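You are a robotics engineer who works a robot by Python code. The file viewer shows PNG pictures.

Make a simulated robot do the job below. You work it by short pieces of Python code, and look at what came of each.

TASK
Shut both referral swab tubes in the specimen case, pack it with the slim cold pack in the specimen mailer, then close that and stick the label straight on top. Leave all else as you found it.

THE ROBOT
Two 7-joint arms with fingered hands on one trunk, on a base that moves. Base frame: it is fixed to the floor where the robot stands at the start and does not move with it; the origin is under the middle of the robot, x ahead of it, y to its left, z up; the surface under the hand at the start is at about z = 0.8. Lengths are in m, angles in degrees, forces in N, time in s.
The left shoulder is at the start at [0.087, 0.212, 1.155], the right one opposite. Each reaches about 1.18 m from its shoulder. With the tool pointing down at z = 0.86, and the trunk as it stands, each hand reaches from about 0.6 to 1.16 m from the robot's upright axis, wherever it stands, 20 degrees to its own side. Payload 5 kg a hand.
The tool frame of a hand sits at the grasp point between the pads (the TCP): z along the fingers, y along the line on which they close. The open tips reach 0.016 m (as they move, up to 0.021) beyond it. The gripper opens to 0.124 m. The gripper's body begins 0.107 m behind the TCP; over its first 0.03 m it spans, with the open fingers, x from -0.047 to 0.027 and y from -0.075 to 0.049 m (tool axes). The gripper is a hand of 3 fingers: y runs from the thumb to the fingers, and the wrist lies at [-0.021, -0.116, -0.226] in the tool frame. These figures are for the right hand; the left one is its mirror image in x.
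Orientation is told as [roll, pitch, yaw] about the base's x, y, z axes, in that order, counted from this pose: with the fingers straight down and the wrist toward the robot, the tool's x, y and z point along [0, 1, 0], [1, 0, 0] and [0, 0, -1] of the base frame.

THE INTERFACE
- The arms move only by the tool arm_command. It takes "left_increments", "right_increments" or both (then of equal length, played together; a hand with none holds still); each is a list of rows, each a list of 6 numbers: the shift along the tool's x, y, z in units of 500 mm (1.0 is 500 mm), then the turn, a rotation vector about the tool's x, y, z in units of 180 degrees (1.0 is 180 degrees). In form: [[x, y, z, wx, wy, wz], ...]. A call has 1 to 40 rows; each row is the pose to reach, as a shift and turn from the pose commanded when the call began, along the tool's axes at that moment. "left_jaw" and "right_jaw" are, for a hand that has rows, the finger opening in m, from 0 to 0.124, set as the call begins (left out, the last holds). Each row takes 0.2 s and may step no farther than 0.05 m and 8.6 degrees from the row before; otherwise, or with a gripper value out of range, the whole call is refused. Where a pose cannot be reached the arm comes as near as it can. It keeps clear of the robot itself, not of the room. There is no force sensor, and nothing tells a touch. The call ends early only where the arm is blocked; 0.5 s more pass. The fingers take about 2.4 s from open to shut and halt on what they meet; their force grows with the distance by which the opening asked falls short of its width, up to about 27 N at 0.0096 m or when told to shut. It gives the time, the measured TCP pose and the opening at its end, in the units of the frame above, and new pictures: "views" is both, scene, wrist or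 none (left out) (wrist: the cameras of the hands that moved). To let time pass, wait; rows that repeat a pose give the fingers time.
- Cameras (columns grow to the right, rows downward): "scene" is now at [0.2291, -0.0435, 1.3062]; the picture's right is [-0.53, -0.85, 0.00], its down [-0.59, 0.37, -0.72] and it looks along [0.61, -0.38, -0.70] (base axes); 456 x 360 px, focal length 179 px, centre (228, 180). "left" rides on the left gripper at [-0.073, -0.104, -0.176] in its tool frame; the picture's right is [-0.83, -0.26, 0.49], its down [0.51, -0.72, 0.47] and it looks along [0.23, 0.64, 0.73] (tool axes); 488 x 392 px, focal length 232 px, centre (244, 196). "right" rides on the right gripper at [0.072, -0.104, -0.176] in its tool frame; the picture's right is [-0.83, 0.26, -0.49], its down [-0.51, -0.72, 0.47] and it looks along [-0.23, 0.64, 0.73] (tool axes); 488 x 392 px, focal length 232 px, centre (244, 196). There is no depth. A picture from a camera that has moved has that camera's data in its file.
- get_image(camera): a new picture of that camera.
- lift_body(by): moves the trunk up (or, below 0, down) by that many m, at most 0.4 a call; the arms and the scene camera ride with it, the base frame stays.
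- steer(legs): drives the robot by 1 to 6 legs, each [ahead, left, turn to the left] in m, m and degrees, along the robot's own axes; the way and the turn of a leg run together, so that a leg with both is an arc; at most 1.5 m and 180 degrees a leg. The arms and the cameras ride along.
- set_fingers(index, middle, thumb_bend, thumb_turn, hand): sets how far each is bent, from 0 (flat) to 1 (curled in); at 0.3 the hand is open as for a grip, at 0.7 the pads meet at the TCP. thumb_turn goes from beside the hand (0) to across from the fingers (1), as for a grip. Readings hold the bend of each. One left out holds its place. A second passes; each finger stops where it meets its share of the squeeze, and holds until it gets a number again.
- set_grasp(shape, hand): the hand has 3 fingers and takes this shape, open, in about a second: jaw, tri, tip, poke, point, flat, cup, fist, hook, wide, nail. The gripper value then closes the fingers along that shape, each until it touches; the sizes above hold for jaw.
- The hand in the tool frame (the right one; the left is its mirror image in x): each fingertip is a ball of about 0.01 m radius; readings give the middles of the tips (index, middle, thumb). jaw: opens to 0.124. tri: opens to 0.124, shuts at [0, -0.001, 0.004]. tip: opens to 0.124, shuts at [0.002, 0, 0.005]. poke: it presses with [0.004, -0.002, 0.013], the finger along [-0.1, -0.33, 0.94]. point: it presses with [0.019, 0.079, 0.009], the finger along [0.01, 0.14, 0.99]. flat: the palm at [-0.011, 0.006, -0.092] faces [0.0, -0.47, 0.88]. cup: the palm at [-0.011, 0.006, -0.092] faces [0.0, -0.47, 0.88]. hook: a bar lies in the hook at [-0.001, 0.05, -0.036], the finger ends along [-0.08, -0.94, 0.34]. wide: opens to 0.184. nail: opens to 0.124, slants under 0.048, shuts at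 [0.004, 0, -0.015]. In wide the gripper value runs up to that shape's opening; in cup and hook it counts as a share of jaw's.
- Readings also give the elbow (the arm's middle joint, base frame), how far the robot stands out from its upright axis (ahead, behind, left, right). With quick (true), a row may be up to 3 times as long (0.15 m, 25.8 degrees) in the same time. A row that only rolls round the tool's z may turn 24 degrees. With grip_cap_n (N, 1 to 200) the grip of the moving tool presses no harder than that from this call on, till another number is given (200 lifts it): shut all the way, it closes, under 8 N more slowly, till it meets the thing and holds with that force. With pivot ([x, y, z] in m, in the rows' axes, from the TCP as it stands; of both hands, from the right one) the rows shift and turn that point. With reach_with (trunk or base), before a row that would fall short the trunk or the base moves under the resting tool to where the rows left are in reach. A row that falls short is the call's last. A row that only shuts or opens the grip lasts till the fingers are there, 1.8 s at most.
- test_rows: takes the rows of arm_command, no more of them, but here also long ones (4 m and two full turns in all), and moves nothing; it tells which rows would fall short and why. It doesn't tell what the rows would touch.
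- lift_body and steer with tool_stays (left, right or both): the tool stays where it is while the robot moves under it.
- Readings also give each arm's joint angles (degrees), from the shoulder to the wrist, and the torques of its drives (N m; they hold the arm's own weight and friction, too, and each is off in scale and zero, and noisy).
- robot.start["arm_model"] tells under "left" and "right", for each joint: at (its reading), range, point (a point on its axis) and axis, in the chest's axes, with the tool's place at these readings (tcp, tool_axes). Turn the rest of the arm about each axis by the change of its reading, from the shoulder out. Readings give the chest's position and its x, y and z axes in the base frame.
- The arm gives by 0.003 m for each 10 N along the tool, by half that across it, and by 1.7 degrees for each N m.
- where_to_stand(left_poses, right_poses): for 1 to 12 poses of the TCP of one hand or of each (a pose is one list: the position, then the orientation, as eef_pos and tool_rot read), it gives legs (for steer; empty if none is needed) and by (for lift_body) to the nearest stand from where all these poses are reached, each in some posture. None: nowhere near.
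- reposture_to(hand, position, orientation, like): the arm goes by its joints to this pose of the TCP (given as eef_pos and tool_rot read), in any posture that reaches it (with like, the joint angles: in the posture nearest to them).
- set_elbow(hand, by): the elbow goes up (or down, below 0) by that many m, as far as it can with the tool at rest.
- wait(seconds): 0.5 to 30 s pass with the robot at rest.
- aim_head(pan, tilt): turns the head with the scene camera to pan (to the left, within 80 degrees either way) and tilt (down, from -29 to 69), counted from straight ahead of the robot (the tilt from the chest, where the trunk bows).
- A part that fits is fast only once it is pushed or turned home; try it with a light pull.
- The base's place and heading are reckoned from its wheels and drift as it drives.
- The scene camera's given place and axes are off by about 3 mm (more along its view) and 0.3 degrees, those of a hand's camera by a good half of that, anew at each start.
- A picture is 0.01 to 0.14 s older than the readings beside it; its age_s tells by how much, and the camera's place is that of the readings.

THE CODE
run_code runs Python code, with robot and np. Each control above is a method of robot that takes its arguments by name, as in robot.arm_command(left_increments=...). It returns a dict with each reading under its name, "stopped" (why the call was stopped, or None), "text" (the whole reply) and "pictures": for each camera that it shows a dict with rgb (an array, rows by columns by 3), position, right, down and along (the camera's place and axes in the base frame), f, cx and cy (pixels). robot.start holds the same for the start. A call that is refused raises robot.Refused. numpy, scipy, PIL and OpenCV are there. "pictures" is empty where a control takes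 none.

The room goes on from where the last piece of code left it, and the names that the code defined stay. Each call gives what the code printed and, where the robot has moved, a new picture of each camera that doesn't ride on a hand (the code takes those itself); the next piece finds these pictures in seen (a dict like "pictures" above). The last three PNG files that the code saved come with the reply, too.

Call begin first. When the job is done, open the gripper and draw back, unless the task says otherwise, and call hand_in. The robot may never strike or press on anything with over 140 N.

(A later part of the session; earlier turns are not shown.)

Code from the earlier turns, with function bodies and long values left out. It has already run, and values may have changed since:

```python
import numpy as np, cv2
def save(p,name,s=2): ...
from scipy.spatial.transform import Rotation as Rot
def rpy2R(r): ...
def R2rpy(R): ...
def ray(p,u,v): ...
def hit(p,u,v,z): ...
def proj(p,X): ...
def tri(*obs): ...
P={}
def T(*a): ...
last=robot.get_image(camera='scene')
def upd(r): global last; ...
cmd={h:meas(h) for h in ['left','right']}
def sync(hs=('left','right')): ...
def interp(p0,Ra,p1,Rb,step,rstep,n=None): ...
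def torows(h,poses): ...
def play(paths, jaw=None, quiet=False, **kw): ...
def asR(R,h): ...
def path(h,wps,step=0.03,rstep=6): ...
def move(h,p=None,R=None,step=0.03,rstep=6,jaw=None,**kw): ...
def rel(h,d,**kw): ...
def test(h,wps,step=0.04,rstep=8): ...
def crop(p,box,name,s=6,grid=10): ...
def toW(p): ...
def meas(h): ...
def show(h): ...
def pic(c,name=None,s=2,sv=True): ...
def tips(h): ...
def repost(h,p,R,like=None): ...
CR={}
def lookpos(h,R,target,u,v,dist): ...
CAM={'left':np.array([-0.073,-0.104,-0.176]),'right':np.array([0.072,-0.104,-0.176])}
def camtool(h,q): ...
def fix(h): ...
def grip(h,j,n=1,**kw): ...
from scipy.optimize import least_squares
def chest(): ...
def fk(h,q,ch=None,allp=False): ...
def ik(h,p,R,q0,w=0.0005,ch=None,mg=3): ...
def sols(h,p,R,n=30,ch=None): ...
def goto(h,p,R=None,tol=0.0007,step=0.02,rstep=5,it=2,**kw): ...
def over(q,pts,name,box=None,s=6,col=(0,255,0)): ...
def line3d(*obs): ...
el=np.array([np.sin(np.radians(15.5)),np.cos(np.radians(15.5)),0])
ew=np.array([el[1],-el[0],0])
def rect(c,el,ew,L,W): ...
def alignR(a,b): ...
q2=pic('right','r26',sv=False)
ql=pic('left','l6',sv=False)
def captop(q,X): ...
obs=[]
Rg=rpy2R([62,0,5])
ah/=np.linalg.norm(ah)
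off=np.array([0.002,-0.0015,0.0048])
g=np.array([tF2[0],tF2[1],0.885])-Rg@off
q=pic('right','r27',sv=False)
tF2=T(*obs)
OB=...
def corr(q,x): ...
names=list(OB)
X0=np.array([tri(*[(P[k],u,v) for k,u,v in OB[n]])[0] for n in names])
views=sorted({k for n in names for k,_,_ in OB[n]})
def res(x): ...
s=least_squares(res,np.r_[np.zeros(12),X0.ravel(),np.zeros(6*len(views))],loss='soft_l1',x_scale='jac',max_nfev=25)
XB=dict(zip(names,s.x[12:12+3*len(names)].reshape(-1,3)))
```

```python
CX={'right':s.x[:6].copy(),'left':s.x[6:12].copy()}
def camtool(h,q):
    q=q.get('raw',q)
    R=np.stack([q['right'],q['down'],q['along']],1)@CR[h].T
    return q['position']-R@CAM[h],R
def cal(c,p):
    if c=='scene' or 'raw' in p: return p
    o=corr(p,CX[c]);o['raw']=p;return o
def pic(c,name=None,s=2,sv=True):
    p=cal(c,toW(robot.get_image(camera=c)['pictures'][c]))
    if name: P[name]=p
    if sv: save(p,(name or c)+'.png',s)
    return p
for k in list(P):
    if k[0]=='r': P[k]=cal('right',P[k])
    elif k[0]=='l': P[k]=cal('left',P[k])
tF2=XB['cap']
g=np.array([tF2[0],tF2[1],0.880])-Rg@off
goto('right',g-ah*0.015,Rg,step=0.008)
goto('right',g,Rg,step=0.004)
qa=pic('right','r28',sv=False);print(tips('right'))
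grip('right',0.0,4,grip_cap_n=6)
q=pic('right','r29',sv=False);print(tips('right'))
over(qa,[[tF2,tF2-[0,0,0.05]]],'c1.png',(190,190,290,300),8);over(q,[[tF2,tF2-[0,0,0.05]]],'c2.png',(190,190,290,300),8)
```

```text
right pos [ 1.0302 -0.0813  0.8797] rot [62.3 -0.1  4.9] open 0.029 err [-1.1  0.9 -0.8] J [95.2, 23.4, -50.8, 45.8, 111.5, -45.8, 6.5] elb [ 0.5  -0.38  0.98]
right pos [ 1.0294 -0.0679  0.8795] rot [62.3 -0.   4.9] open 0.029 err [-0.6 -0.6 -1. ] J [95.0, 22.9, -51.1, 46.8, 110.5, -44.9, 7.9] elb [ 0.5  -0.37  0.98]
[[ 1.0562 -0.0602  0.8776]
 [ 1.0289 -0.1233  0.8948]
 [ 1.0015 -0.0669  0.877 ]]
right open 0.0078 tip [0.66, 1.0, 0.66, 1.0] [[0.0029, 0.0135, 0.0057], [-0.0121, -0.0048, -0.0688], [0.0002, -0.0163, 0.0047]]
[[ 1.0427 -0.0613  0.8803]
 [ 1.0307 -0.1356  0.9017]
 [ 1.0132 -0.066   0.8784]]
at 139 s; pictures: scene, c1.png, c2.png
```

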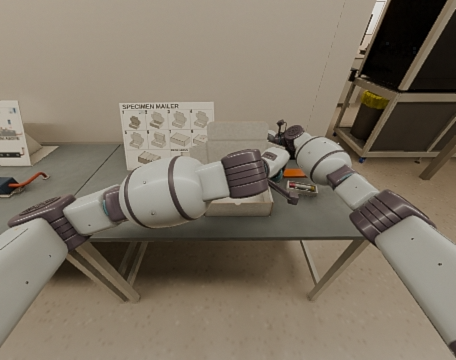

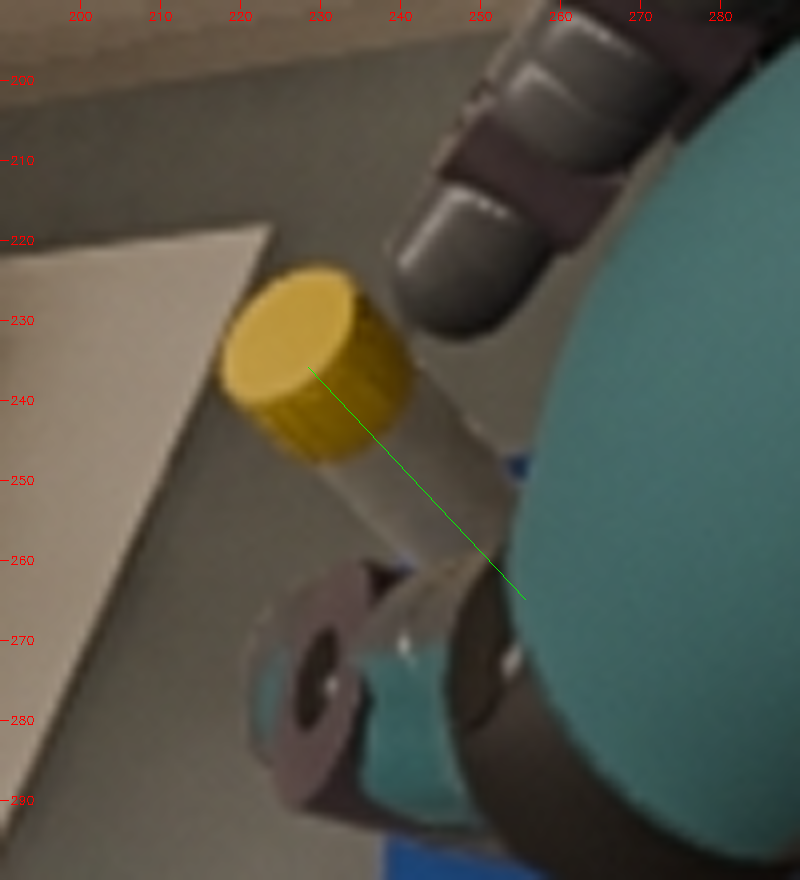

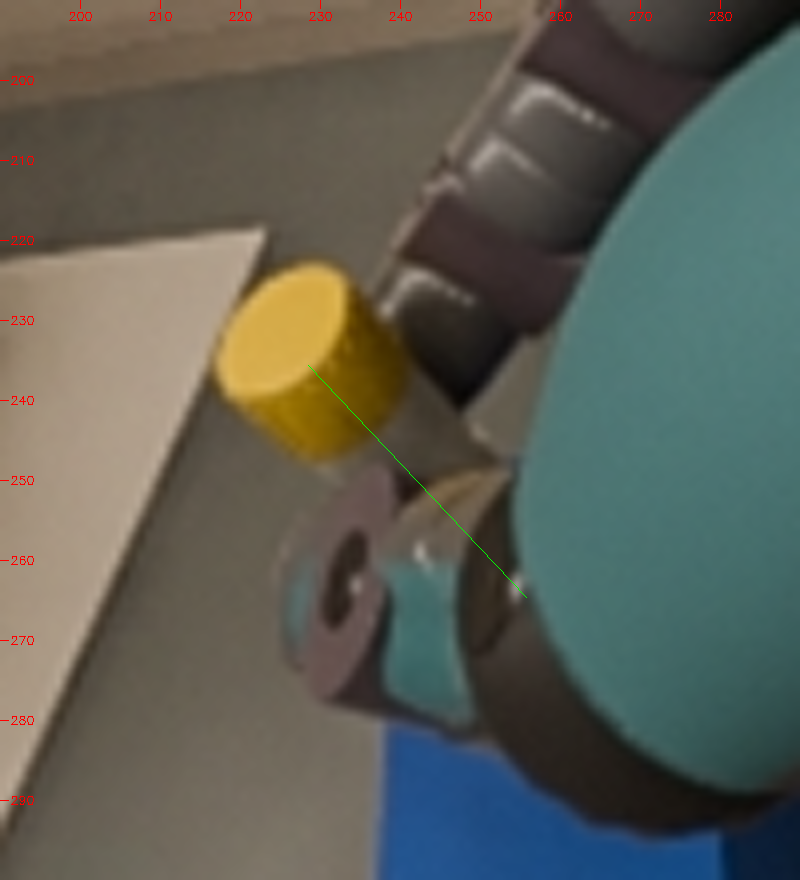

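```python
rel('right',[0,0,0.03],step=0.004)
qa=pic('right','r30',sv=False);print(last['right_fingertips'])
if last['right_opening']>0.006:
    rel('right',[0,0,0.032],step=0.004)
q=pic('right','r31',sv=False);print(last['right_fingertips'])
crop(qa,(190,190,330,350),'c1.png',5);crop(q,(190,190,330,350),'c2.png',5)
```

```text
right pos [ 1.032  -0.0677  0.9084] rot [62.3 -0.   4.9] open 0.0078 err [ 2.1 -0.4 -2.1] J [96.5, 23.7, -51.4, 48.5, 109.1, -45.5, 11.2] elb [ 0.5  -0.38  0.99]
[[0.0029, 0.0135, 0.0057], [-0.012, -0.003, -0.0708], [0.0002, -0.0163, 0.0047]]
right pos [ 1.0311 -0.0679  0.9421] rot [62.3 -0.   4.9] open 0.0074 err [ 1.2 -0.6 -0.4] J [98.5, 25.0, -53.2, 50.6, 109.2, -45.4, 14.5] elb [ 0.5  -0.39  1.01]
[[0.0029, 0.0135, 0.0057], [-0.012, -0.003, -0.0708], [0.0002, -0.0163, 0.0047]]
at 144 s; pictures: scene, c1.png, c2.png
```

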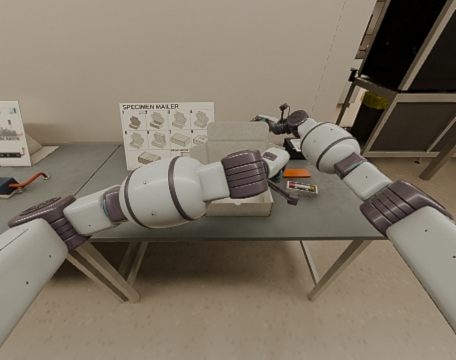

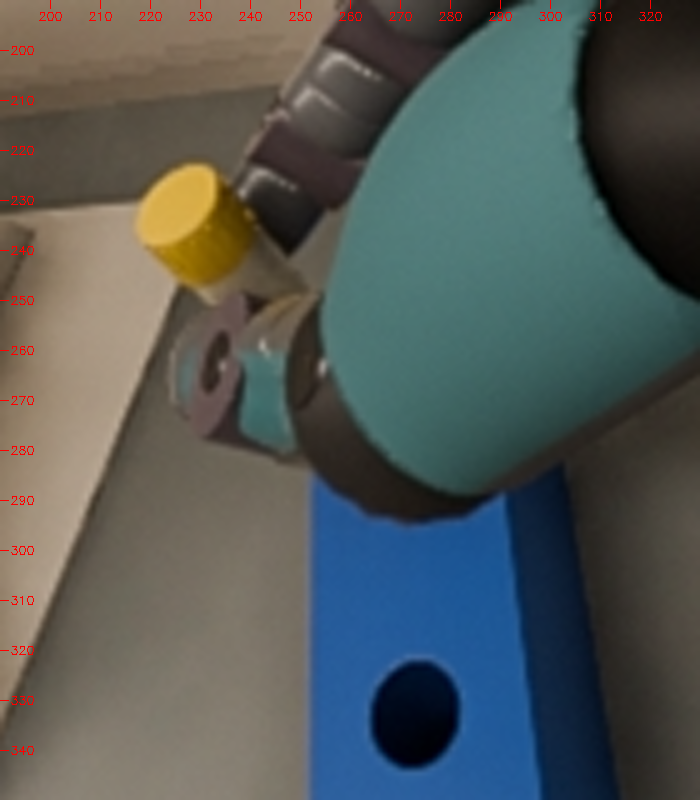

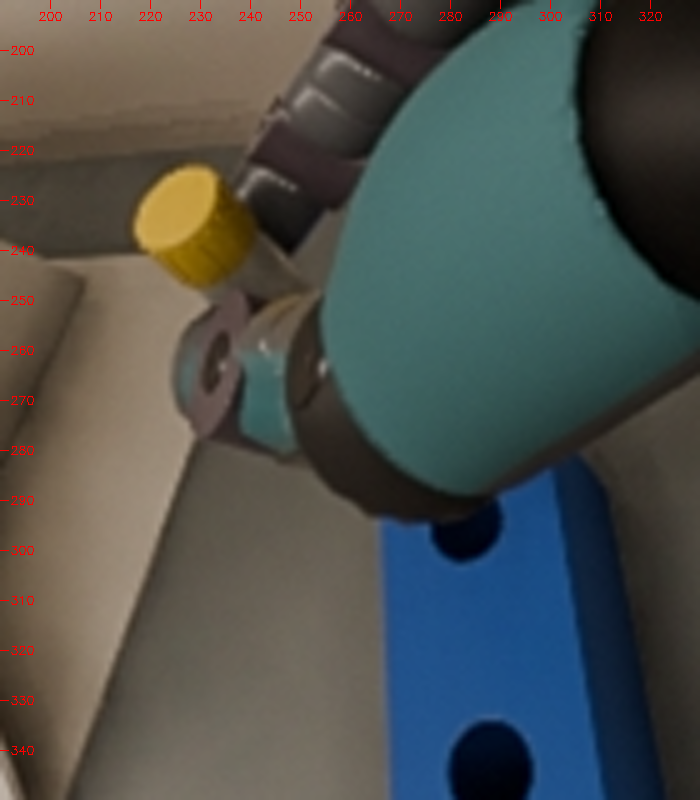

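```python
pr_,Rr_=cmd['right']
fix('left');LV2=(np.array([0.585,-0.14,0.885]),[0,-40,-30])
move('left',[0.6,-0.14,0.94],[0,-35,-30]);move('left',*LV2,step=0.015)
move('right',[0.96,-0.22,0.97],[50,0,3],step=0.015,rstep=3)
if last['right_opening']>0.006:
    move('right',[0.86,-0.33,0.93],[20,0,-8],step=0.015,rstep=3)
    goto('right',[0.77,-0.32,0.875],[-12,0,-15.5],step=0.012,rstep=3)
q=pic('right','r32',2);ql=pic('left','l7',2);print(last['right_fingertips'])
```

```text
left pos [ 0.5983 -0.1414  0.9423] rot [ -0.1 -35.  -29.8] open 0.0 err [-1.7 -1.4  2.3] J [88.1, 28.6, -75.0, 136.0, 1.0, -77.7, 65.4] elb [0.45 0.41 0.93]
left pos [ 0.5863 -0.1418  0.8854] rot [ -0.1 -40.  -29.7] open 0.0 err [ 1.3 -1.8  0.4] J [80.2, 30.6, -79.3, 135.0, -14.7, -71.4, 68.6] elb [0.41 0.43 0.89]
right pos [ 0.9597 -0.2192  0.97  ] rot [49.9  0.3  3.4] open 0.0074 err [-0.3  0.8  0. ] J [99.2, 43.9, -57.3, 68.9, 103.4, -49.2, 22.4] elb [ 0.43 -0.52  1.04]
right pos [ 0.8594 -0.3322  0.9295] rot [19.9  0.3 -7.8] open 0.0074 err [-0.6 -2.2 -0.5] J [104.2, 60.6, -69.1, 94.2, 69.8, -56.2, 49.3] elb [ 0.34 -0.61  1.1 ]
right pos [ 0.7697 -0.3226  0.8735] rot [-11.9  -0.4 -15.2] open 0.0074 err [-0.3 -2.6 -1.5] J [107.3, 57.2, -79.7, 110.5, 43.1, -86.2, 64.9] elb [ 0.37 -0.59  1.1 ]
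[[0.0029, 0.0135, 0.0057], [-0.012, -0.003, -0.0708], [0.0002, -0.0163, 0.0047]]
at 155 s; pictures: scene, r32.png, l7.png
```

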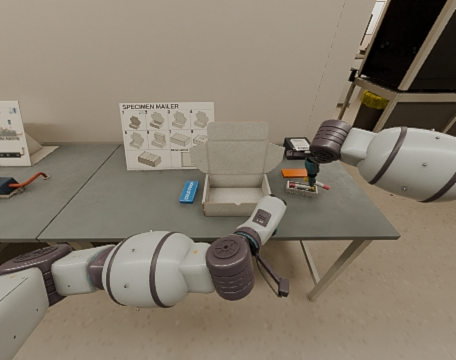

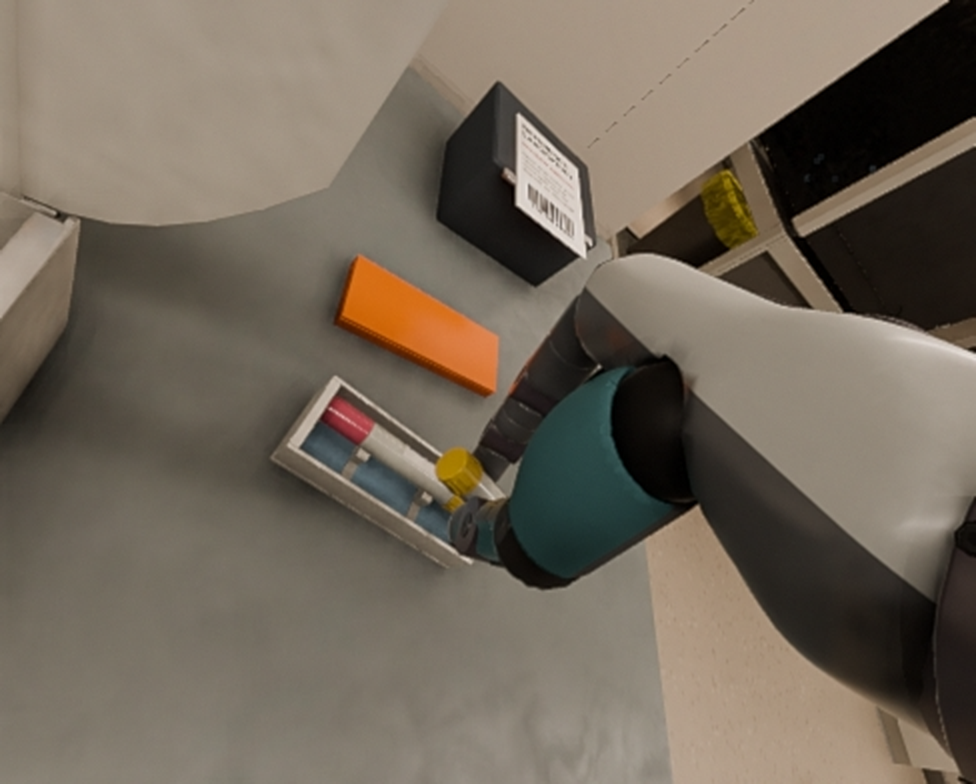

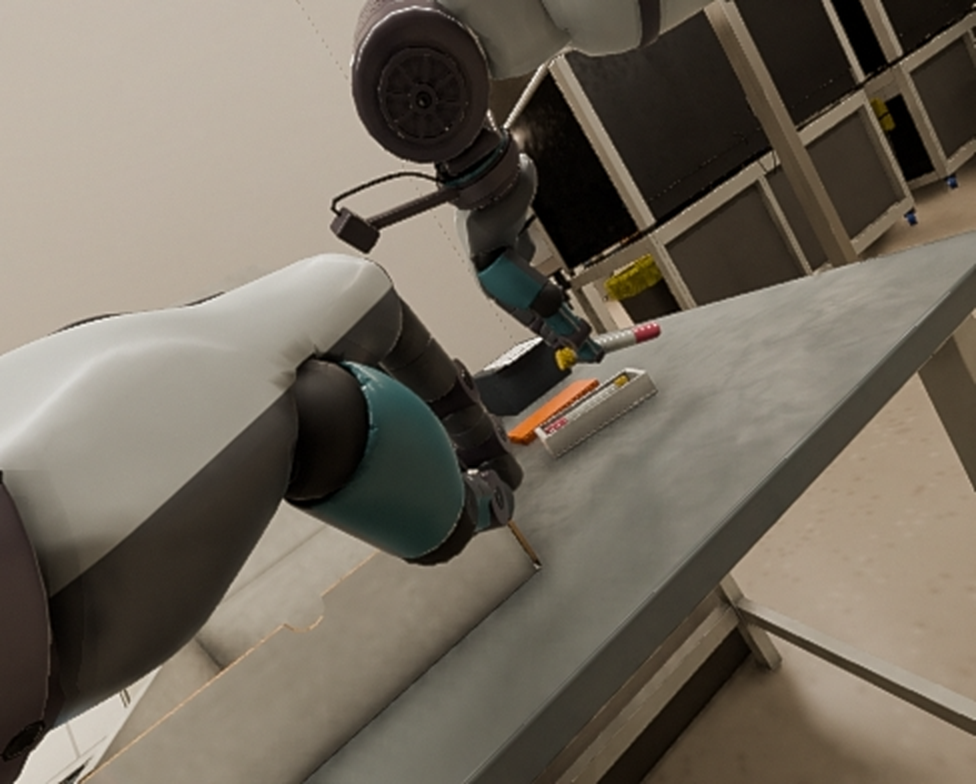

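```python
r32,l7=P['r32'],P['l7']
pg,Rgg=camtool('right',P['r29'])
capT=Rgg.T@(XB['cap']-pg);dT=Rgg.T@np.array([0,0,-1.])
ph,Rh=camtool('right',r32)
capW=ph+Rh@capT;dW=Rh@dT;print(capW,dW)
el=(XB['cA']+XB['cB']-XB['cC']-XB['cD'])/2;el[2]=0;print(np.linalg.norm(el));el/=np.linalg.norm(el);ew=np.array([el[1],-el[0],0]);cc=(XB['cA']+XB['cB']+XB['cC']+XB['cD'])/4;print(cc,el,np.linalg.norm(XB['cA']-XB['cB']))
pts=[[capW-dW*0.006,capW+dW*0.094],[capW],rect(cc,el,ew,0.117,0.0466)]
over(r32,pts,'c1.png',(130,180,270,300),8);over(l7,pts,'c2.png',(255,150,345,235),12)
s=pic('scene','s6',sv=False);over(s,pts,'c3.png',(275,160,345,210),12)
```

```text
[ 0.7746 -0.3022  0.8739] [-0.2517 -0.9281 -0.274 ]
0.1170074038120462
[ 0.7864 -0.3049  0.8221] [0.2662 0.9639 0.    ] 0.04660208797722414
at 155 s; pictures: c1.png, c2.png, c3.png
```

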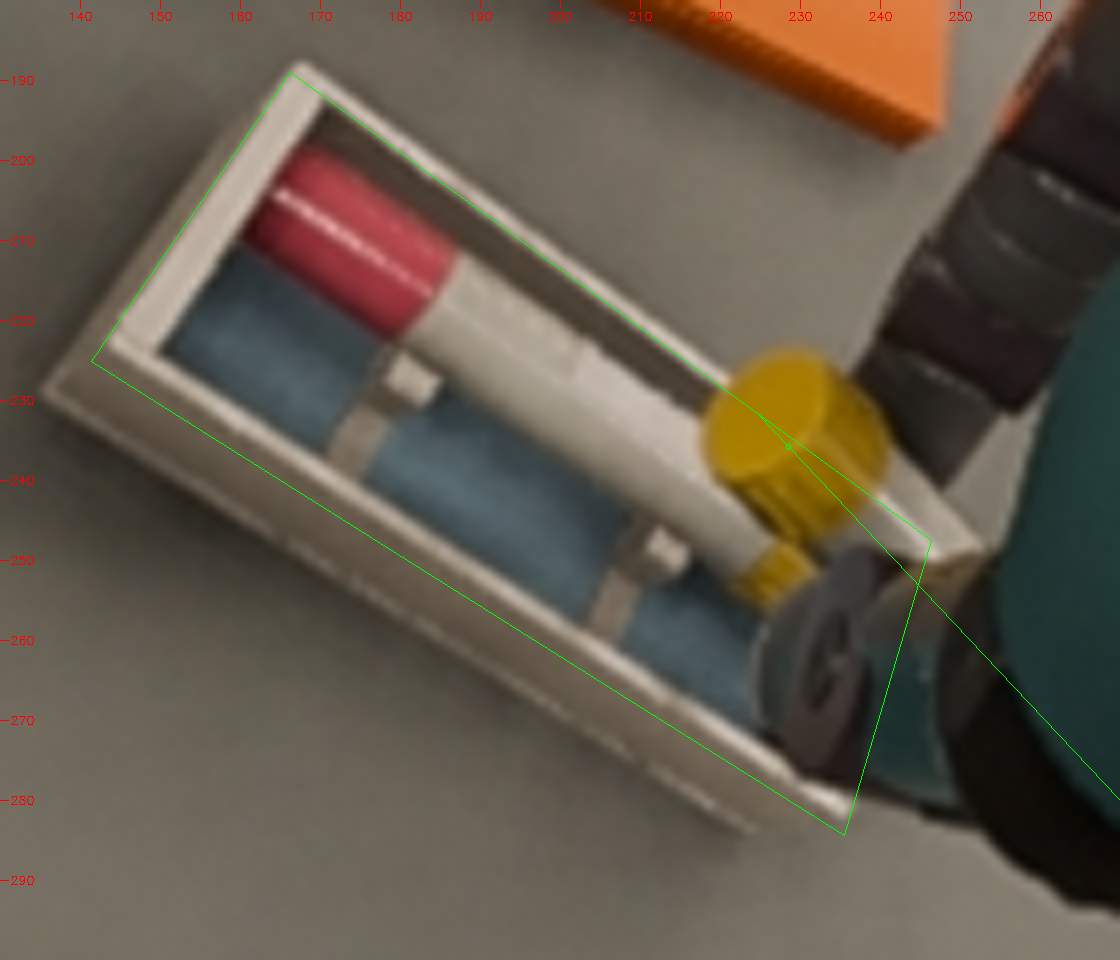

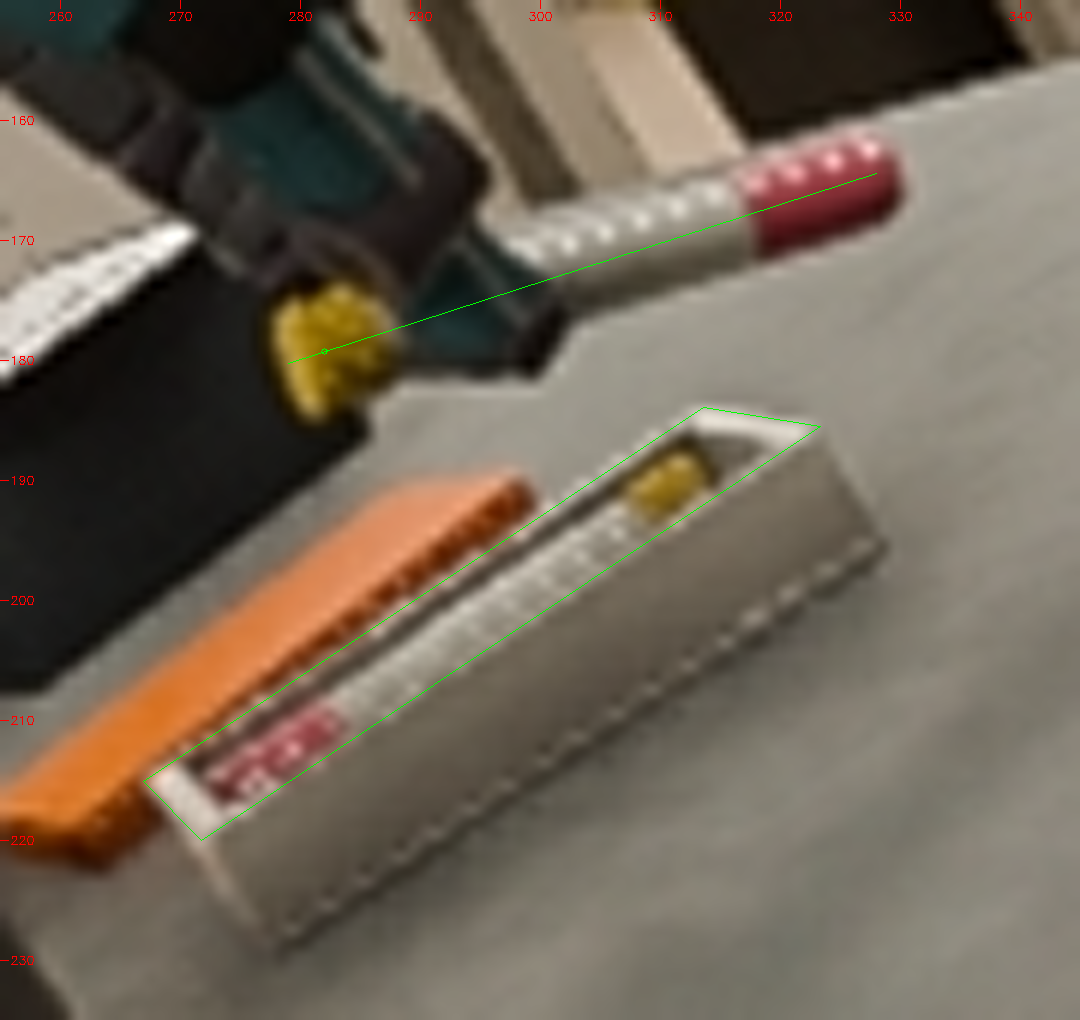

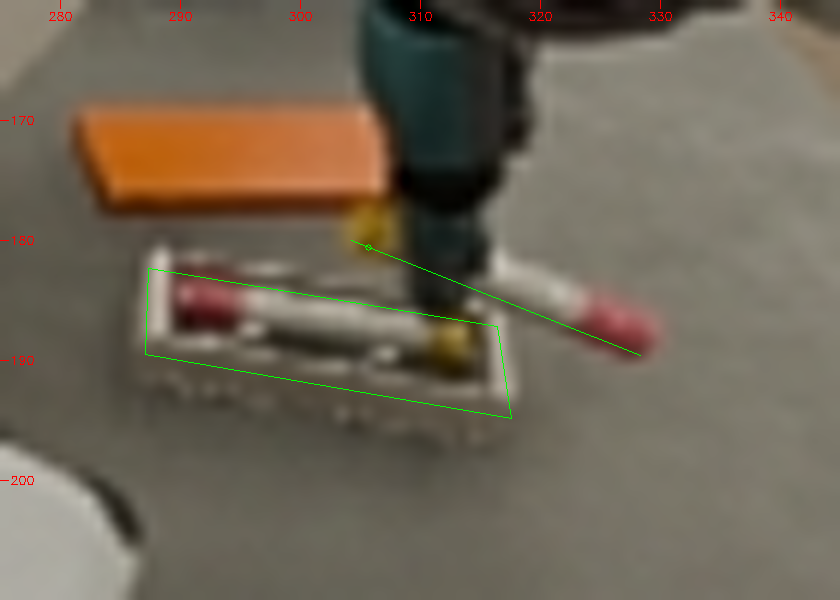

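```python
eT=capT+dT*0.0965
dt=-el*np.cos(np.radians(16))+np.array([0,0,-np.sin(np.radians(16))])
Rt=alignR(dW,dt)@Rh;print(R2rpy(Rt))
et=cc-el*(0.0585-0.007)-ew*0.0105;et[2]=0.813
pt=et-Rt@eT;print(pt,pt+Rt@CAM['right'])
goto('right',pt+[0,0,0.014]+el*0.002,Rt,step=0.006,rstep=2)
def chk():
    q=pic('right','rr',sv=False);ql=pic('left','ll',sv=False)
    ph,Rh=camtool('right',q);print(ph-pt)
    pts=[[ph+Rh@eT,ph+Rh@(capT-dT*0.006)],rect(cc,el,ew,0.117,0.0466)]
    over(q,pts,'c1.png',(170,190,310,320),7);over(ql,pts,'c2.png',(255,160,345,235),12);print(tips('right'))
chk()
```

```text
[-11.8188  -0.2787 -15.4646]
[ 0.7842 -0.2799  0.839 ] [ 0.7116 -0.1493  0.996 ]
right pos [ 0.7848 -0.2795  0.8528] rot [-11.4  -0.2 -15.8] open 0.0074 err [ 0.1 -1.5 -0.2] J [106.4, 52.0, -80.8, 107.9, 41.3, -87.1, 68.1] elb [ 0.4  -0.57  1.09]
[0.0016 0.0025 0.0139]
[[ 0.7982 -0.2815  0.8467]
 [ 0.7823 -0.2764  0.9246]
 [ 0.7689 -0.2757  0.8481]]
at 158 s; pictures: scene, c1.png, c2.png
```

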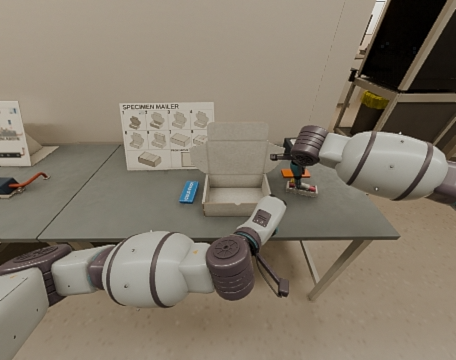

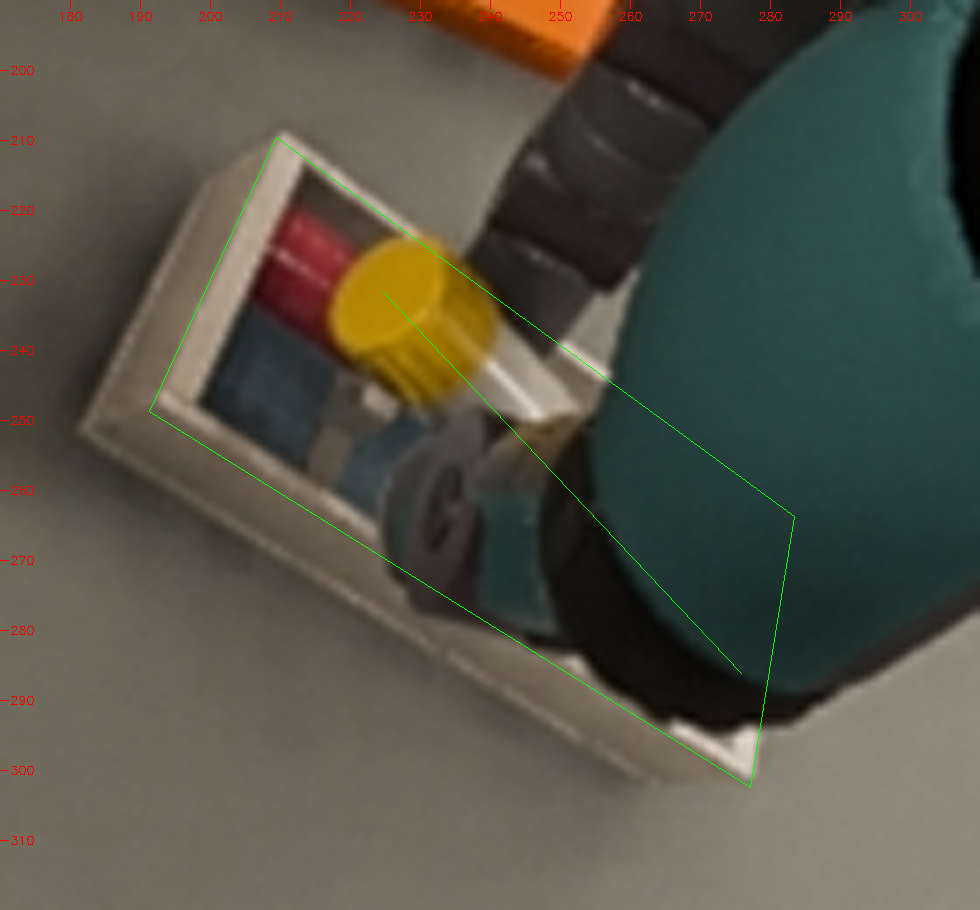

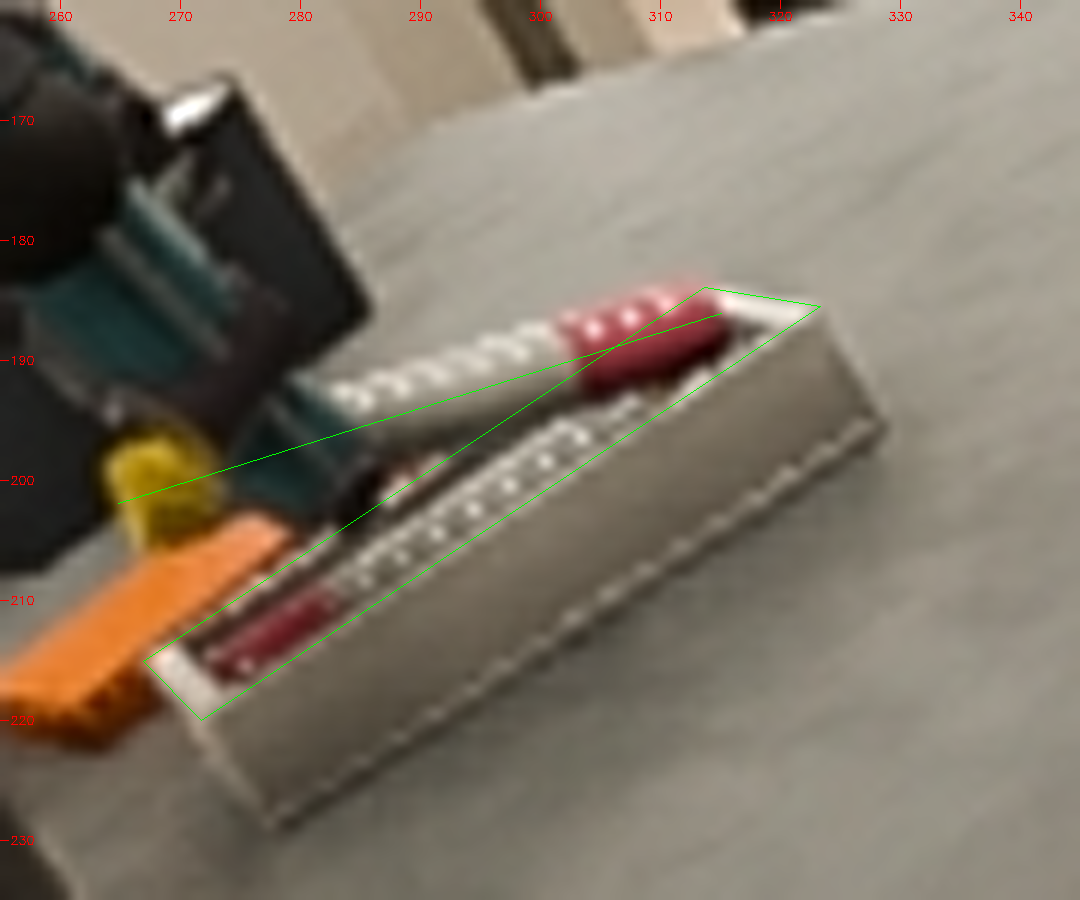

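```python
move('right',pt+[0,0,0.006]+el*0.0015+ew*0.0003,Rt,step=0.003)
move('right',pt+[0,0,0.002]+ew*0.0003,Rt,step=0.002)
chk()
```

```text
right pos [ 0.7858 -0.2801  0.8446] rot [-11.4  -0.2 -15.8] open 0.0074 err [ 0.9 -1.5 -0.4] J [105.7, 51.9, -80.9, 107.6, 40.7, -86.6, 68.3] elb [ 0.4  -0.57  1.08]
right pos [ 0.7844 -0.2821  0.8411] rot [-11.4  -0.2 -15.8] open 0.0074 err [-0.1 -2.1  0.1] J [105.4, 52.1, -80.9, 107.7, 40.4, -86.4, 68.5] elb [ 0.39 -0.57  1.08]
[0.0001 0.0006 0.0024]
[[ 0.7978 -0.2842  0.835 ]
 [ 0.7819 -0.2791  0.9129]
 [ 0.7685 -0.2784  0.8364]]
at 160 s; pictures: scene, c1.png, c2.png
```

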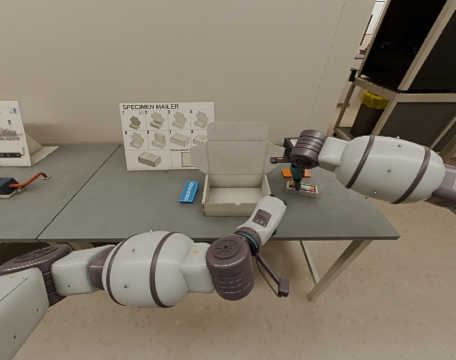

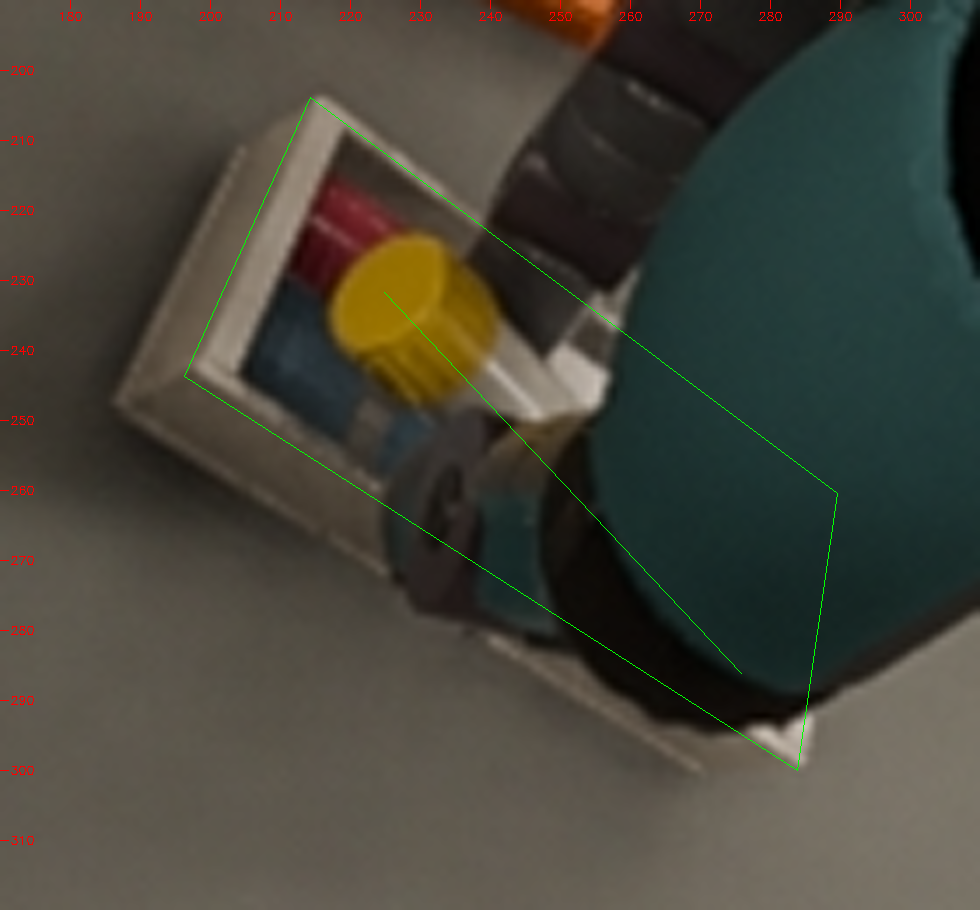

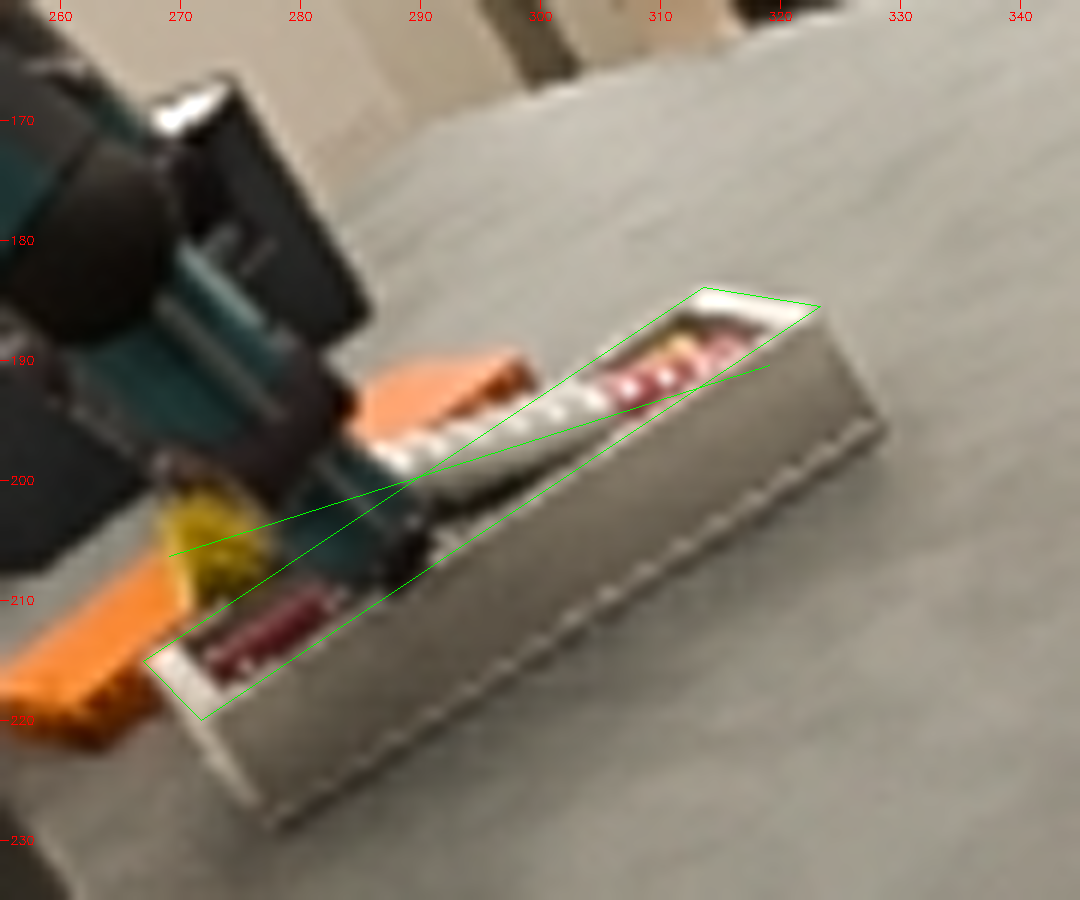

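```python
rel('right',ew*0.0007-el*0.0005+[0,0,-0.0015],step=0.003)
grip('right',0.022,3)
rel('right',[0,-0.005,0.04],step=0.01)
move('right',[0.80,-0.40,0.89],[0,15,-10],step=0.02)
q=pic('right','r33',sv=False);ql=pic('left','l8',sv=False)
uv=proj(q,cc).astype(int);over(q,[rect(cc,el,ew,0.117,0.0466)],'c1.png',(uv[0]-70,uv[1]-70,uv[0]+70,uv[1]+70),8);crop(ql,(255,160,345,235),'c2.png',12)
```

```text
right pos [ 0.7845 -0.2822  0.8382] rot [-11.4  -0.2 -15.8] open 0.0074 err [-0.5 -1.5 -1.3] J [105.2, 52.2, -81.0, 107.6, 40.3, -86.2, 68.5] elb [ 0.39 -0.57  1.08]
right open 0.0216 tip [0.61, 0.93, 0.63, 1.0] [[0.0022, 0.0207, 0.0064], [-0.0129, -0.0044, -0.0568], [-0.0002, -0.0225, 0.0038]]
right pos [ 0.786  -0.2856  0.8807] rot [-11.4  -0.3 -15.8] open 0.0221 err [1.  0.1 1.2] J [108.3, 52.8, -79.6, 108.3, 43.3, -88.4, 66.5] elb [ 0.4  -0.57  1.1 ]
right pos [ 0.7986 -0.4033  0.8923] rot [ 0.6 14.6 -9.8] open 0.0221 err [-1.4 -3.3  2.3] J [108.9, 60.8, -74.7, 92.7, 69.4, -76.8, 42.0] elb [ 0.35 -0.61  1.11]
at 165 s; pictures: scene, c1.png, c2.png
```

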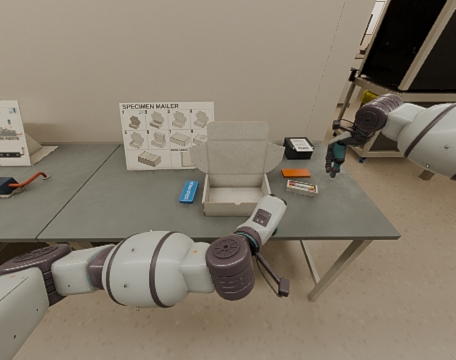

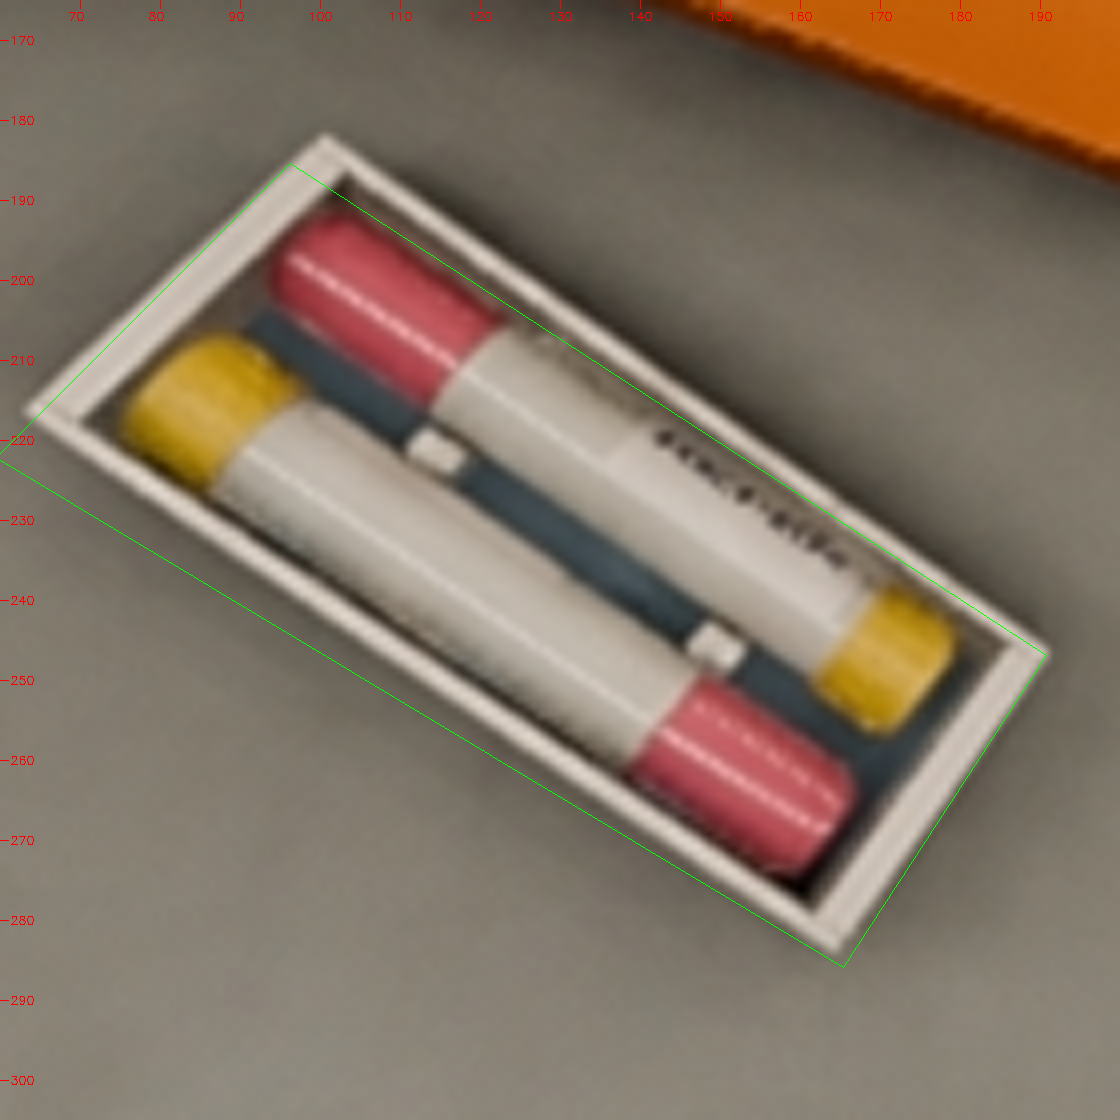

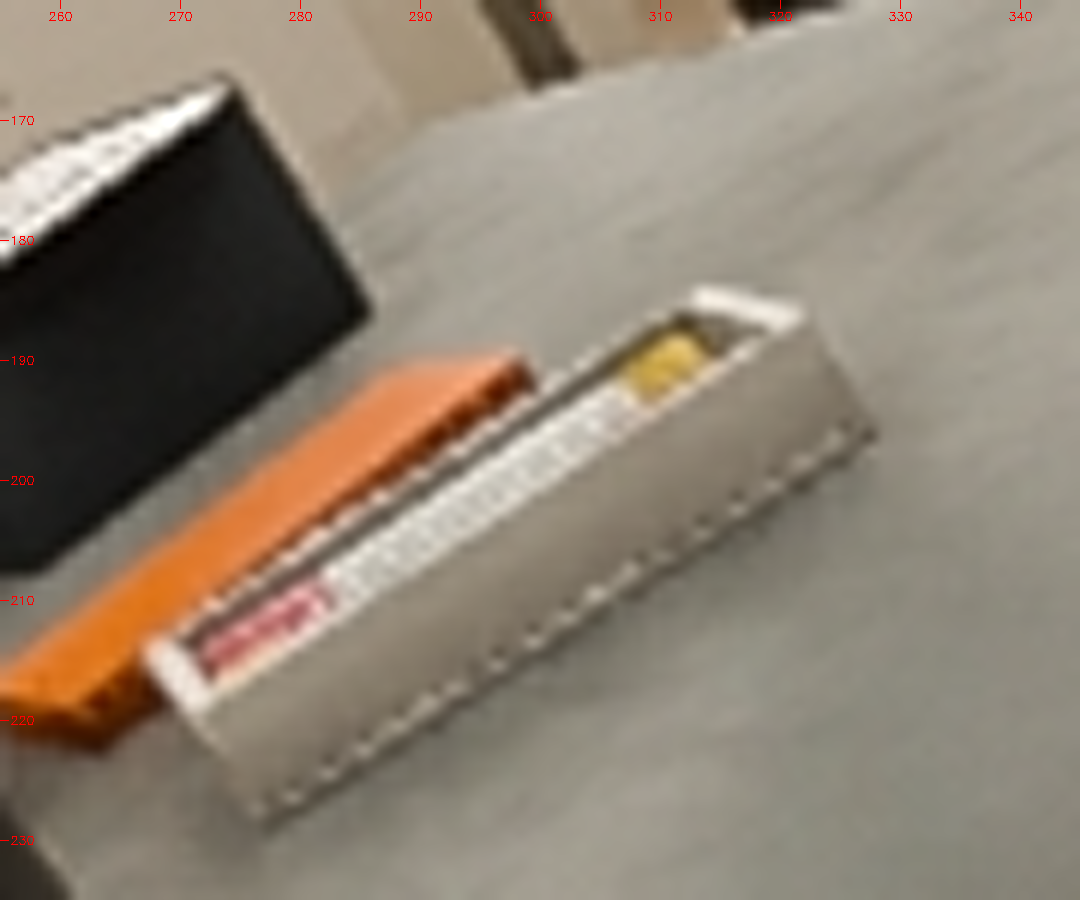

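```python
upd(robot.set_grasp(shape='jaw',hand='right'));fix('right');grip('right',0.068,2)
lc=(XB['lA']+XB['lB']+XB['lC']+XB['lD'])/4;print(lc)
Rl_=rpy2R([0,0,0.7]);lel=Rl_[:,0];lew=Rl_[:,1]
move('right',[0.86,-0.35,0.90],Rl_)
goto('right',[lc[0],lc[1]+0.002,0.84],Rl_,step=0.01)
q=pic('right','r34',sv=False);over(q,[rect(lc,lel,lew,0.121,0.051)]+[[t] for t in tips('right')],'c1.png',(160,170,320,330),6);save(q,'c2.png',2)
```

```text
right open 0.0669 jaw [0.48, 0.48, 0.49, 1.0] [[0.0073, 0.0432, 0.005], [-0.0158, 0.0438, 0.0048], [-0.0002, -0.0449, 0.0037]]
[ 0.8977 -0.3125  0.8104]
right pos [ 0.8592 -0.3516  0.8987] rot [0.  0.5 0.5] open 0.0675 err [-0.8 -1.6 -1.3] J [106.9, 57.6, -73.3, 94.0, 60.3, -64.5, 38.7] elb [ 0.36 -0.59  1.1 ]
right pos [ 0.897  -0.3122  0.8378] rot [0.1 0.1 0.5] open 0.0675 err [-0.7 -1.7 -2.2] J [104.1, 50.8, -75.1, 87.5, 55.6, -60.5, 40.9] elb [ 0.4  -0.56  1.07]
at 173 s; pictures: scene, c1.png, c2.png
```

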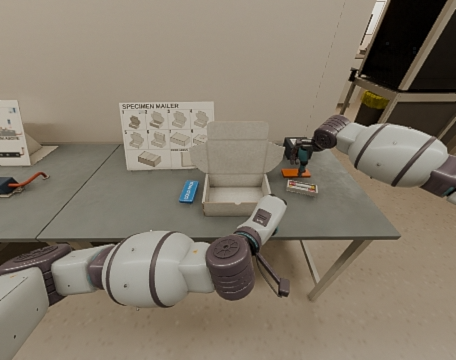

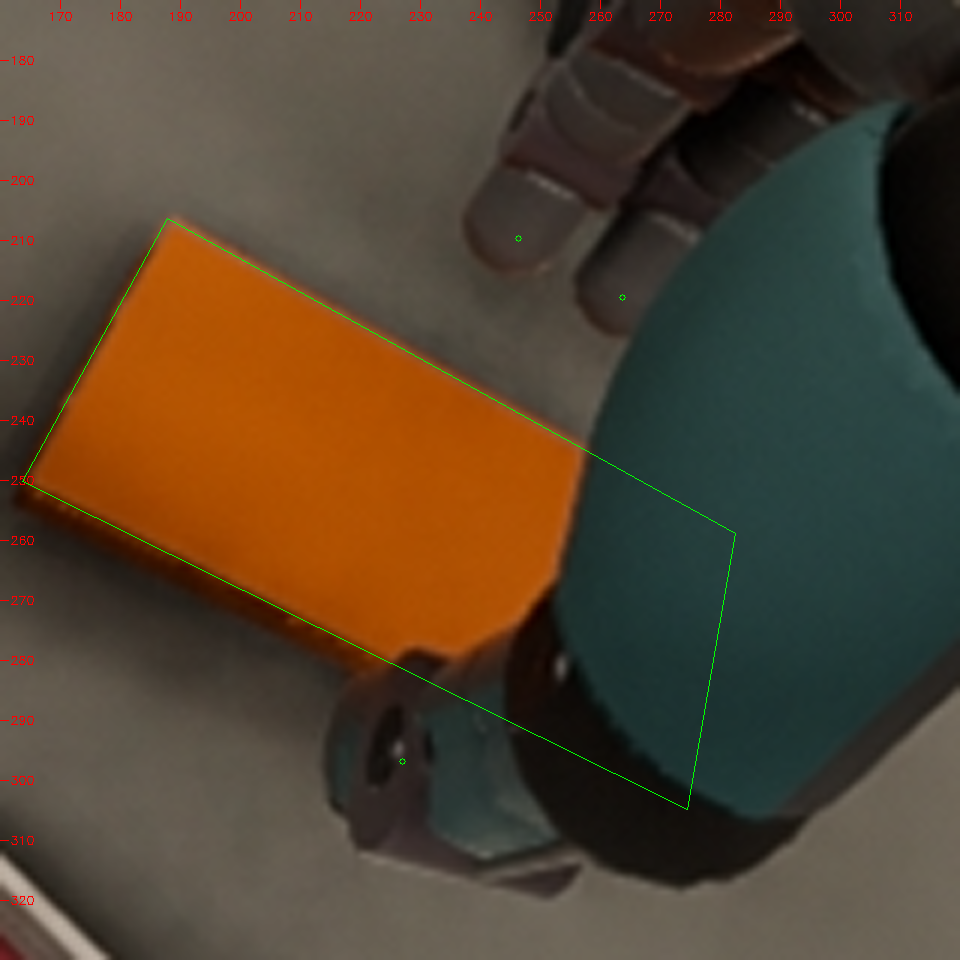

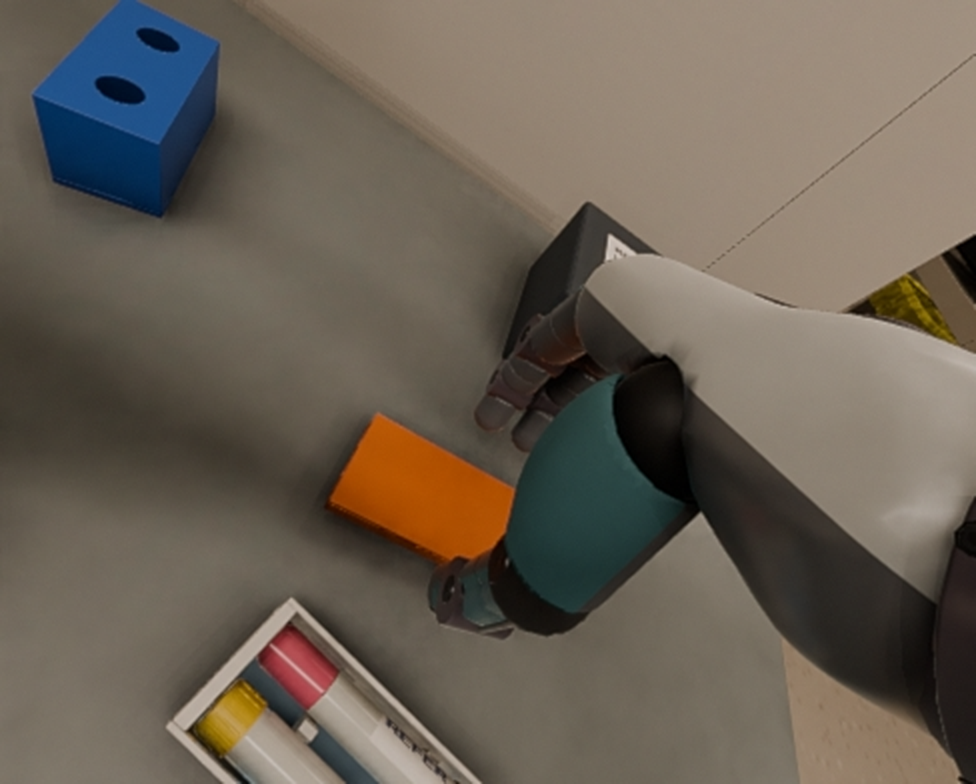

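```python
def cz(h):
    q=pic(h,sv=False);p,R=camtool(h,q);return p-cmd[h][0]
for z in [0.822,0.818,0.816,0.814]:
    move('right',[lc[0]+0.0005,lc[1]+0.002,z],Rl_,step=0.005,quiet=True);print(z,cz('right'),last['right_joint torques'],last['right_fingertips'])
```

```text
0.822 [-0.0006 -0.0001 -0.0009] [41.23, 7.35, 18.81, 4.94, -0.52, 1.22, -0.07] [[0.0073, 0.0432, 0.005], [-0.0149, 0.0442, 0.0054], [-0.0002, -0.0449, 0.0037]]
0.818 [-0.0009 -0.0002 -0.0021] [40.81, 7.64, 18.47, 4.95, -0.53, 1.13, -0.08] [[0.0073, 0.0432, 0.005], [-0.0149, 0.0442, 0.0054], [-0.0002, -0.0449, 0.0037]]
0.816 [ 0.     -0.0004 -0.0004] [37.72, 7.44, 16.95, 4.56, -0.37, 0.94, -0.09] [[0.0073, 0.0432, 0.005], [-0.0149, 0.0442, 0.0054], [-0.0002, -0.0449, 0.0037]]
0.814 [-0.0011 -0.0001  0.0021] [35.29, 6.32, 15.29, 3.84, -0.25, 0.57, -0.21] [[0.0073, 0.0432, 0.005], [-0.0149, 0.0442, 0.0054], [-0.0002, -0.0449, 0.0037]]
at 176 s; pictures: scene
```

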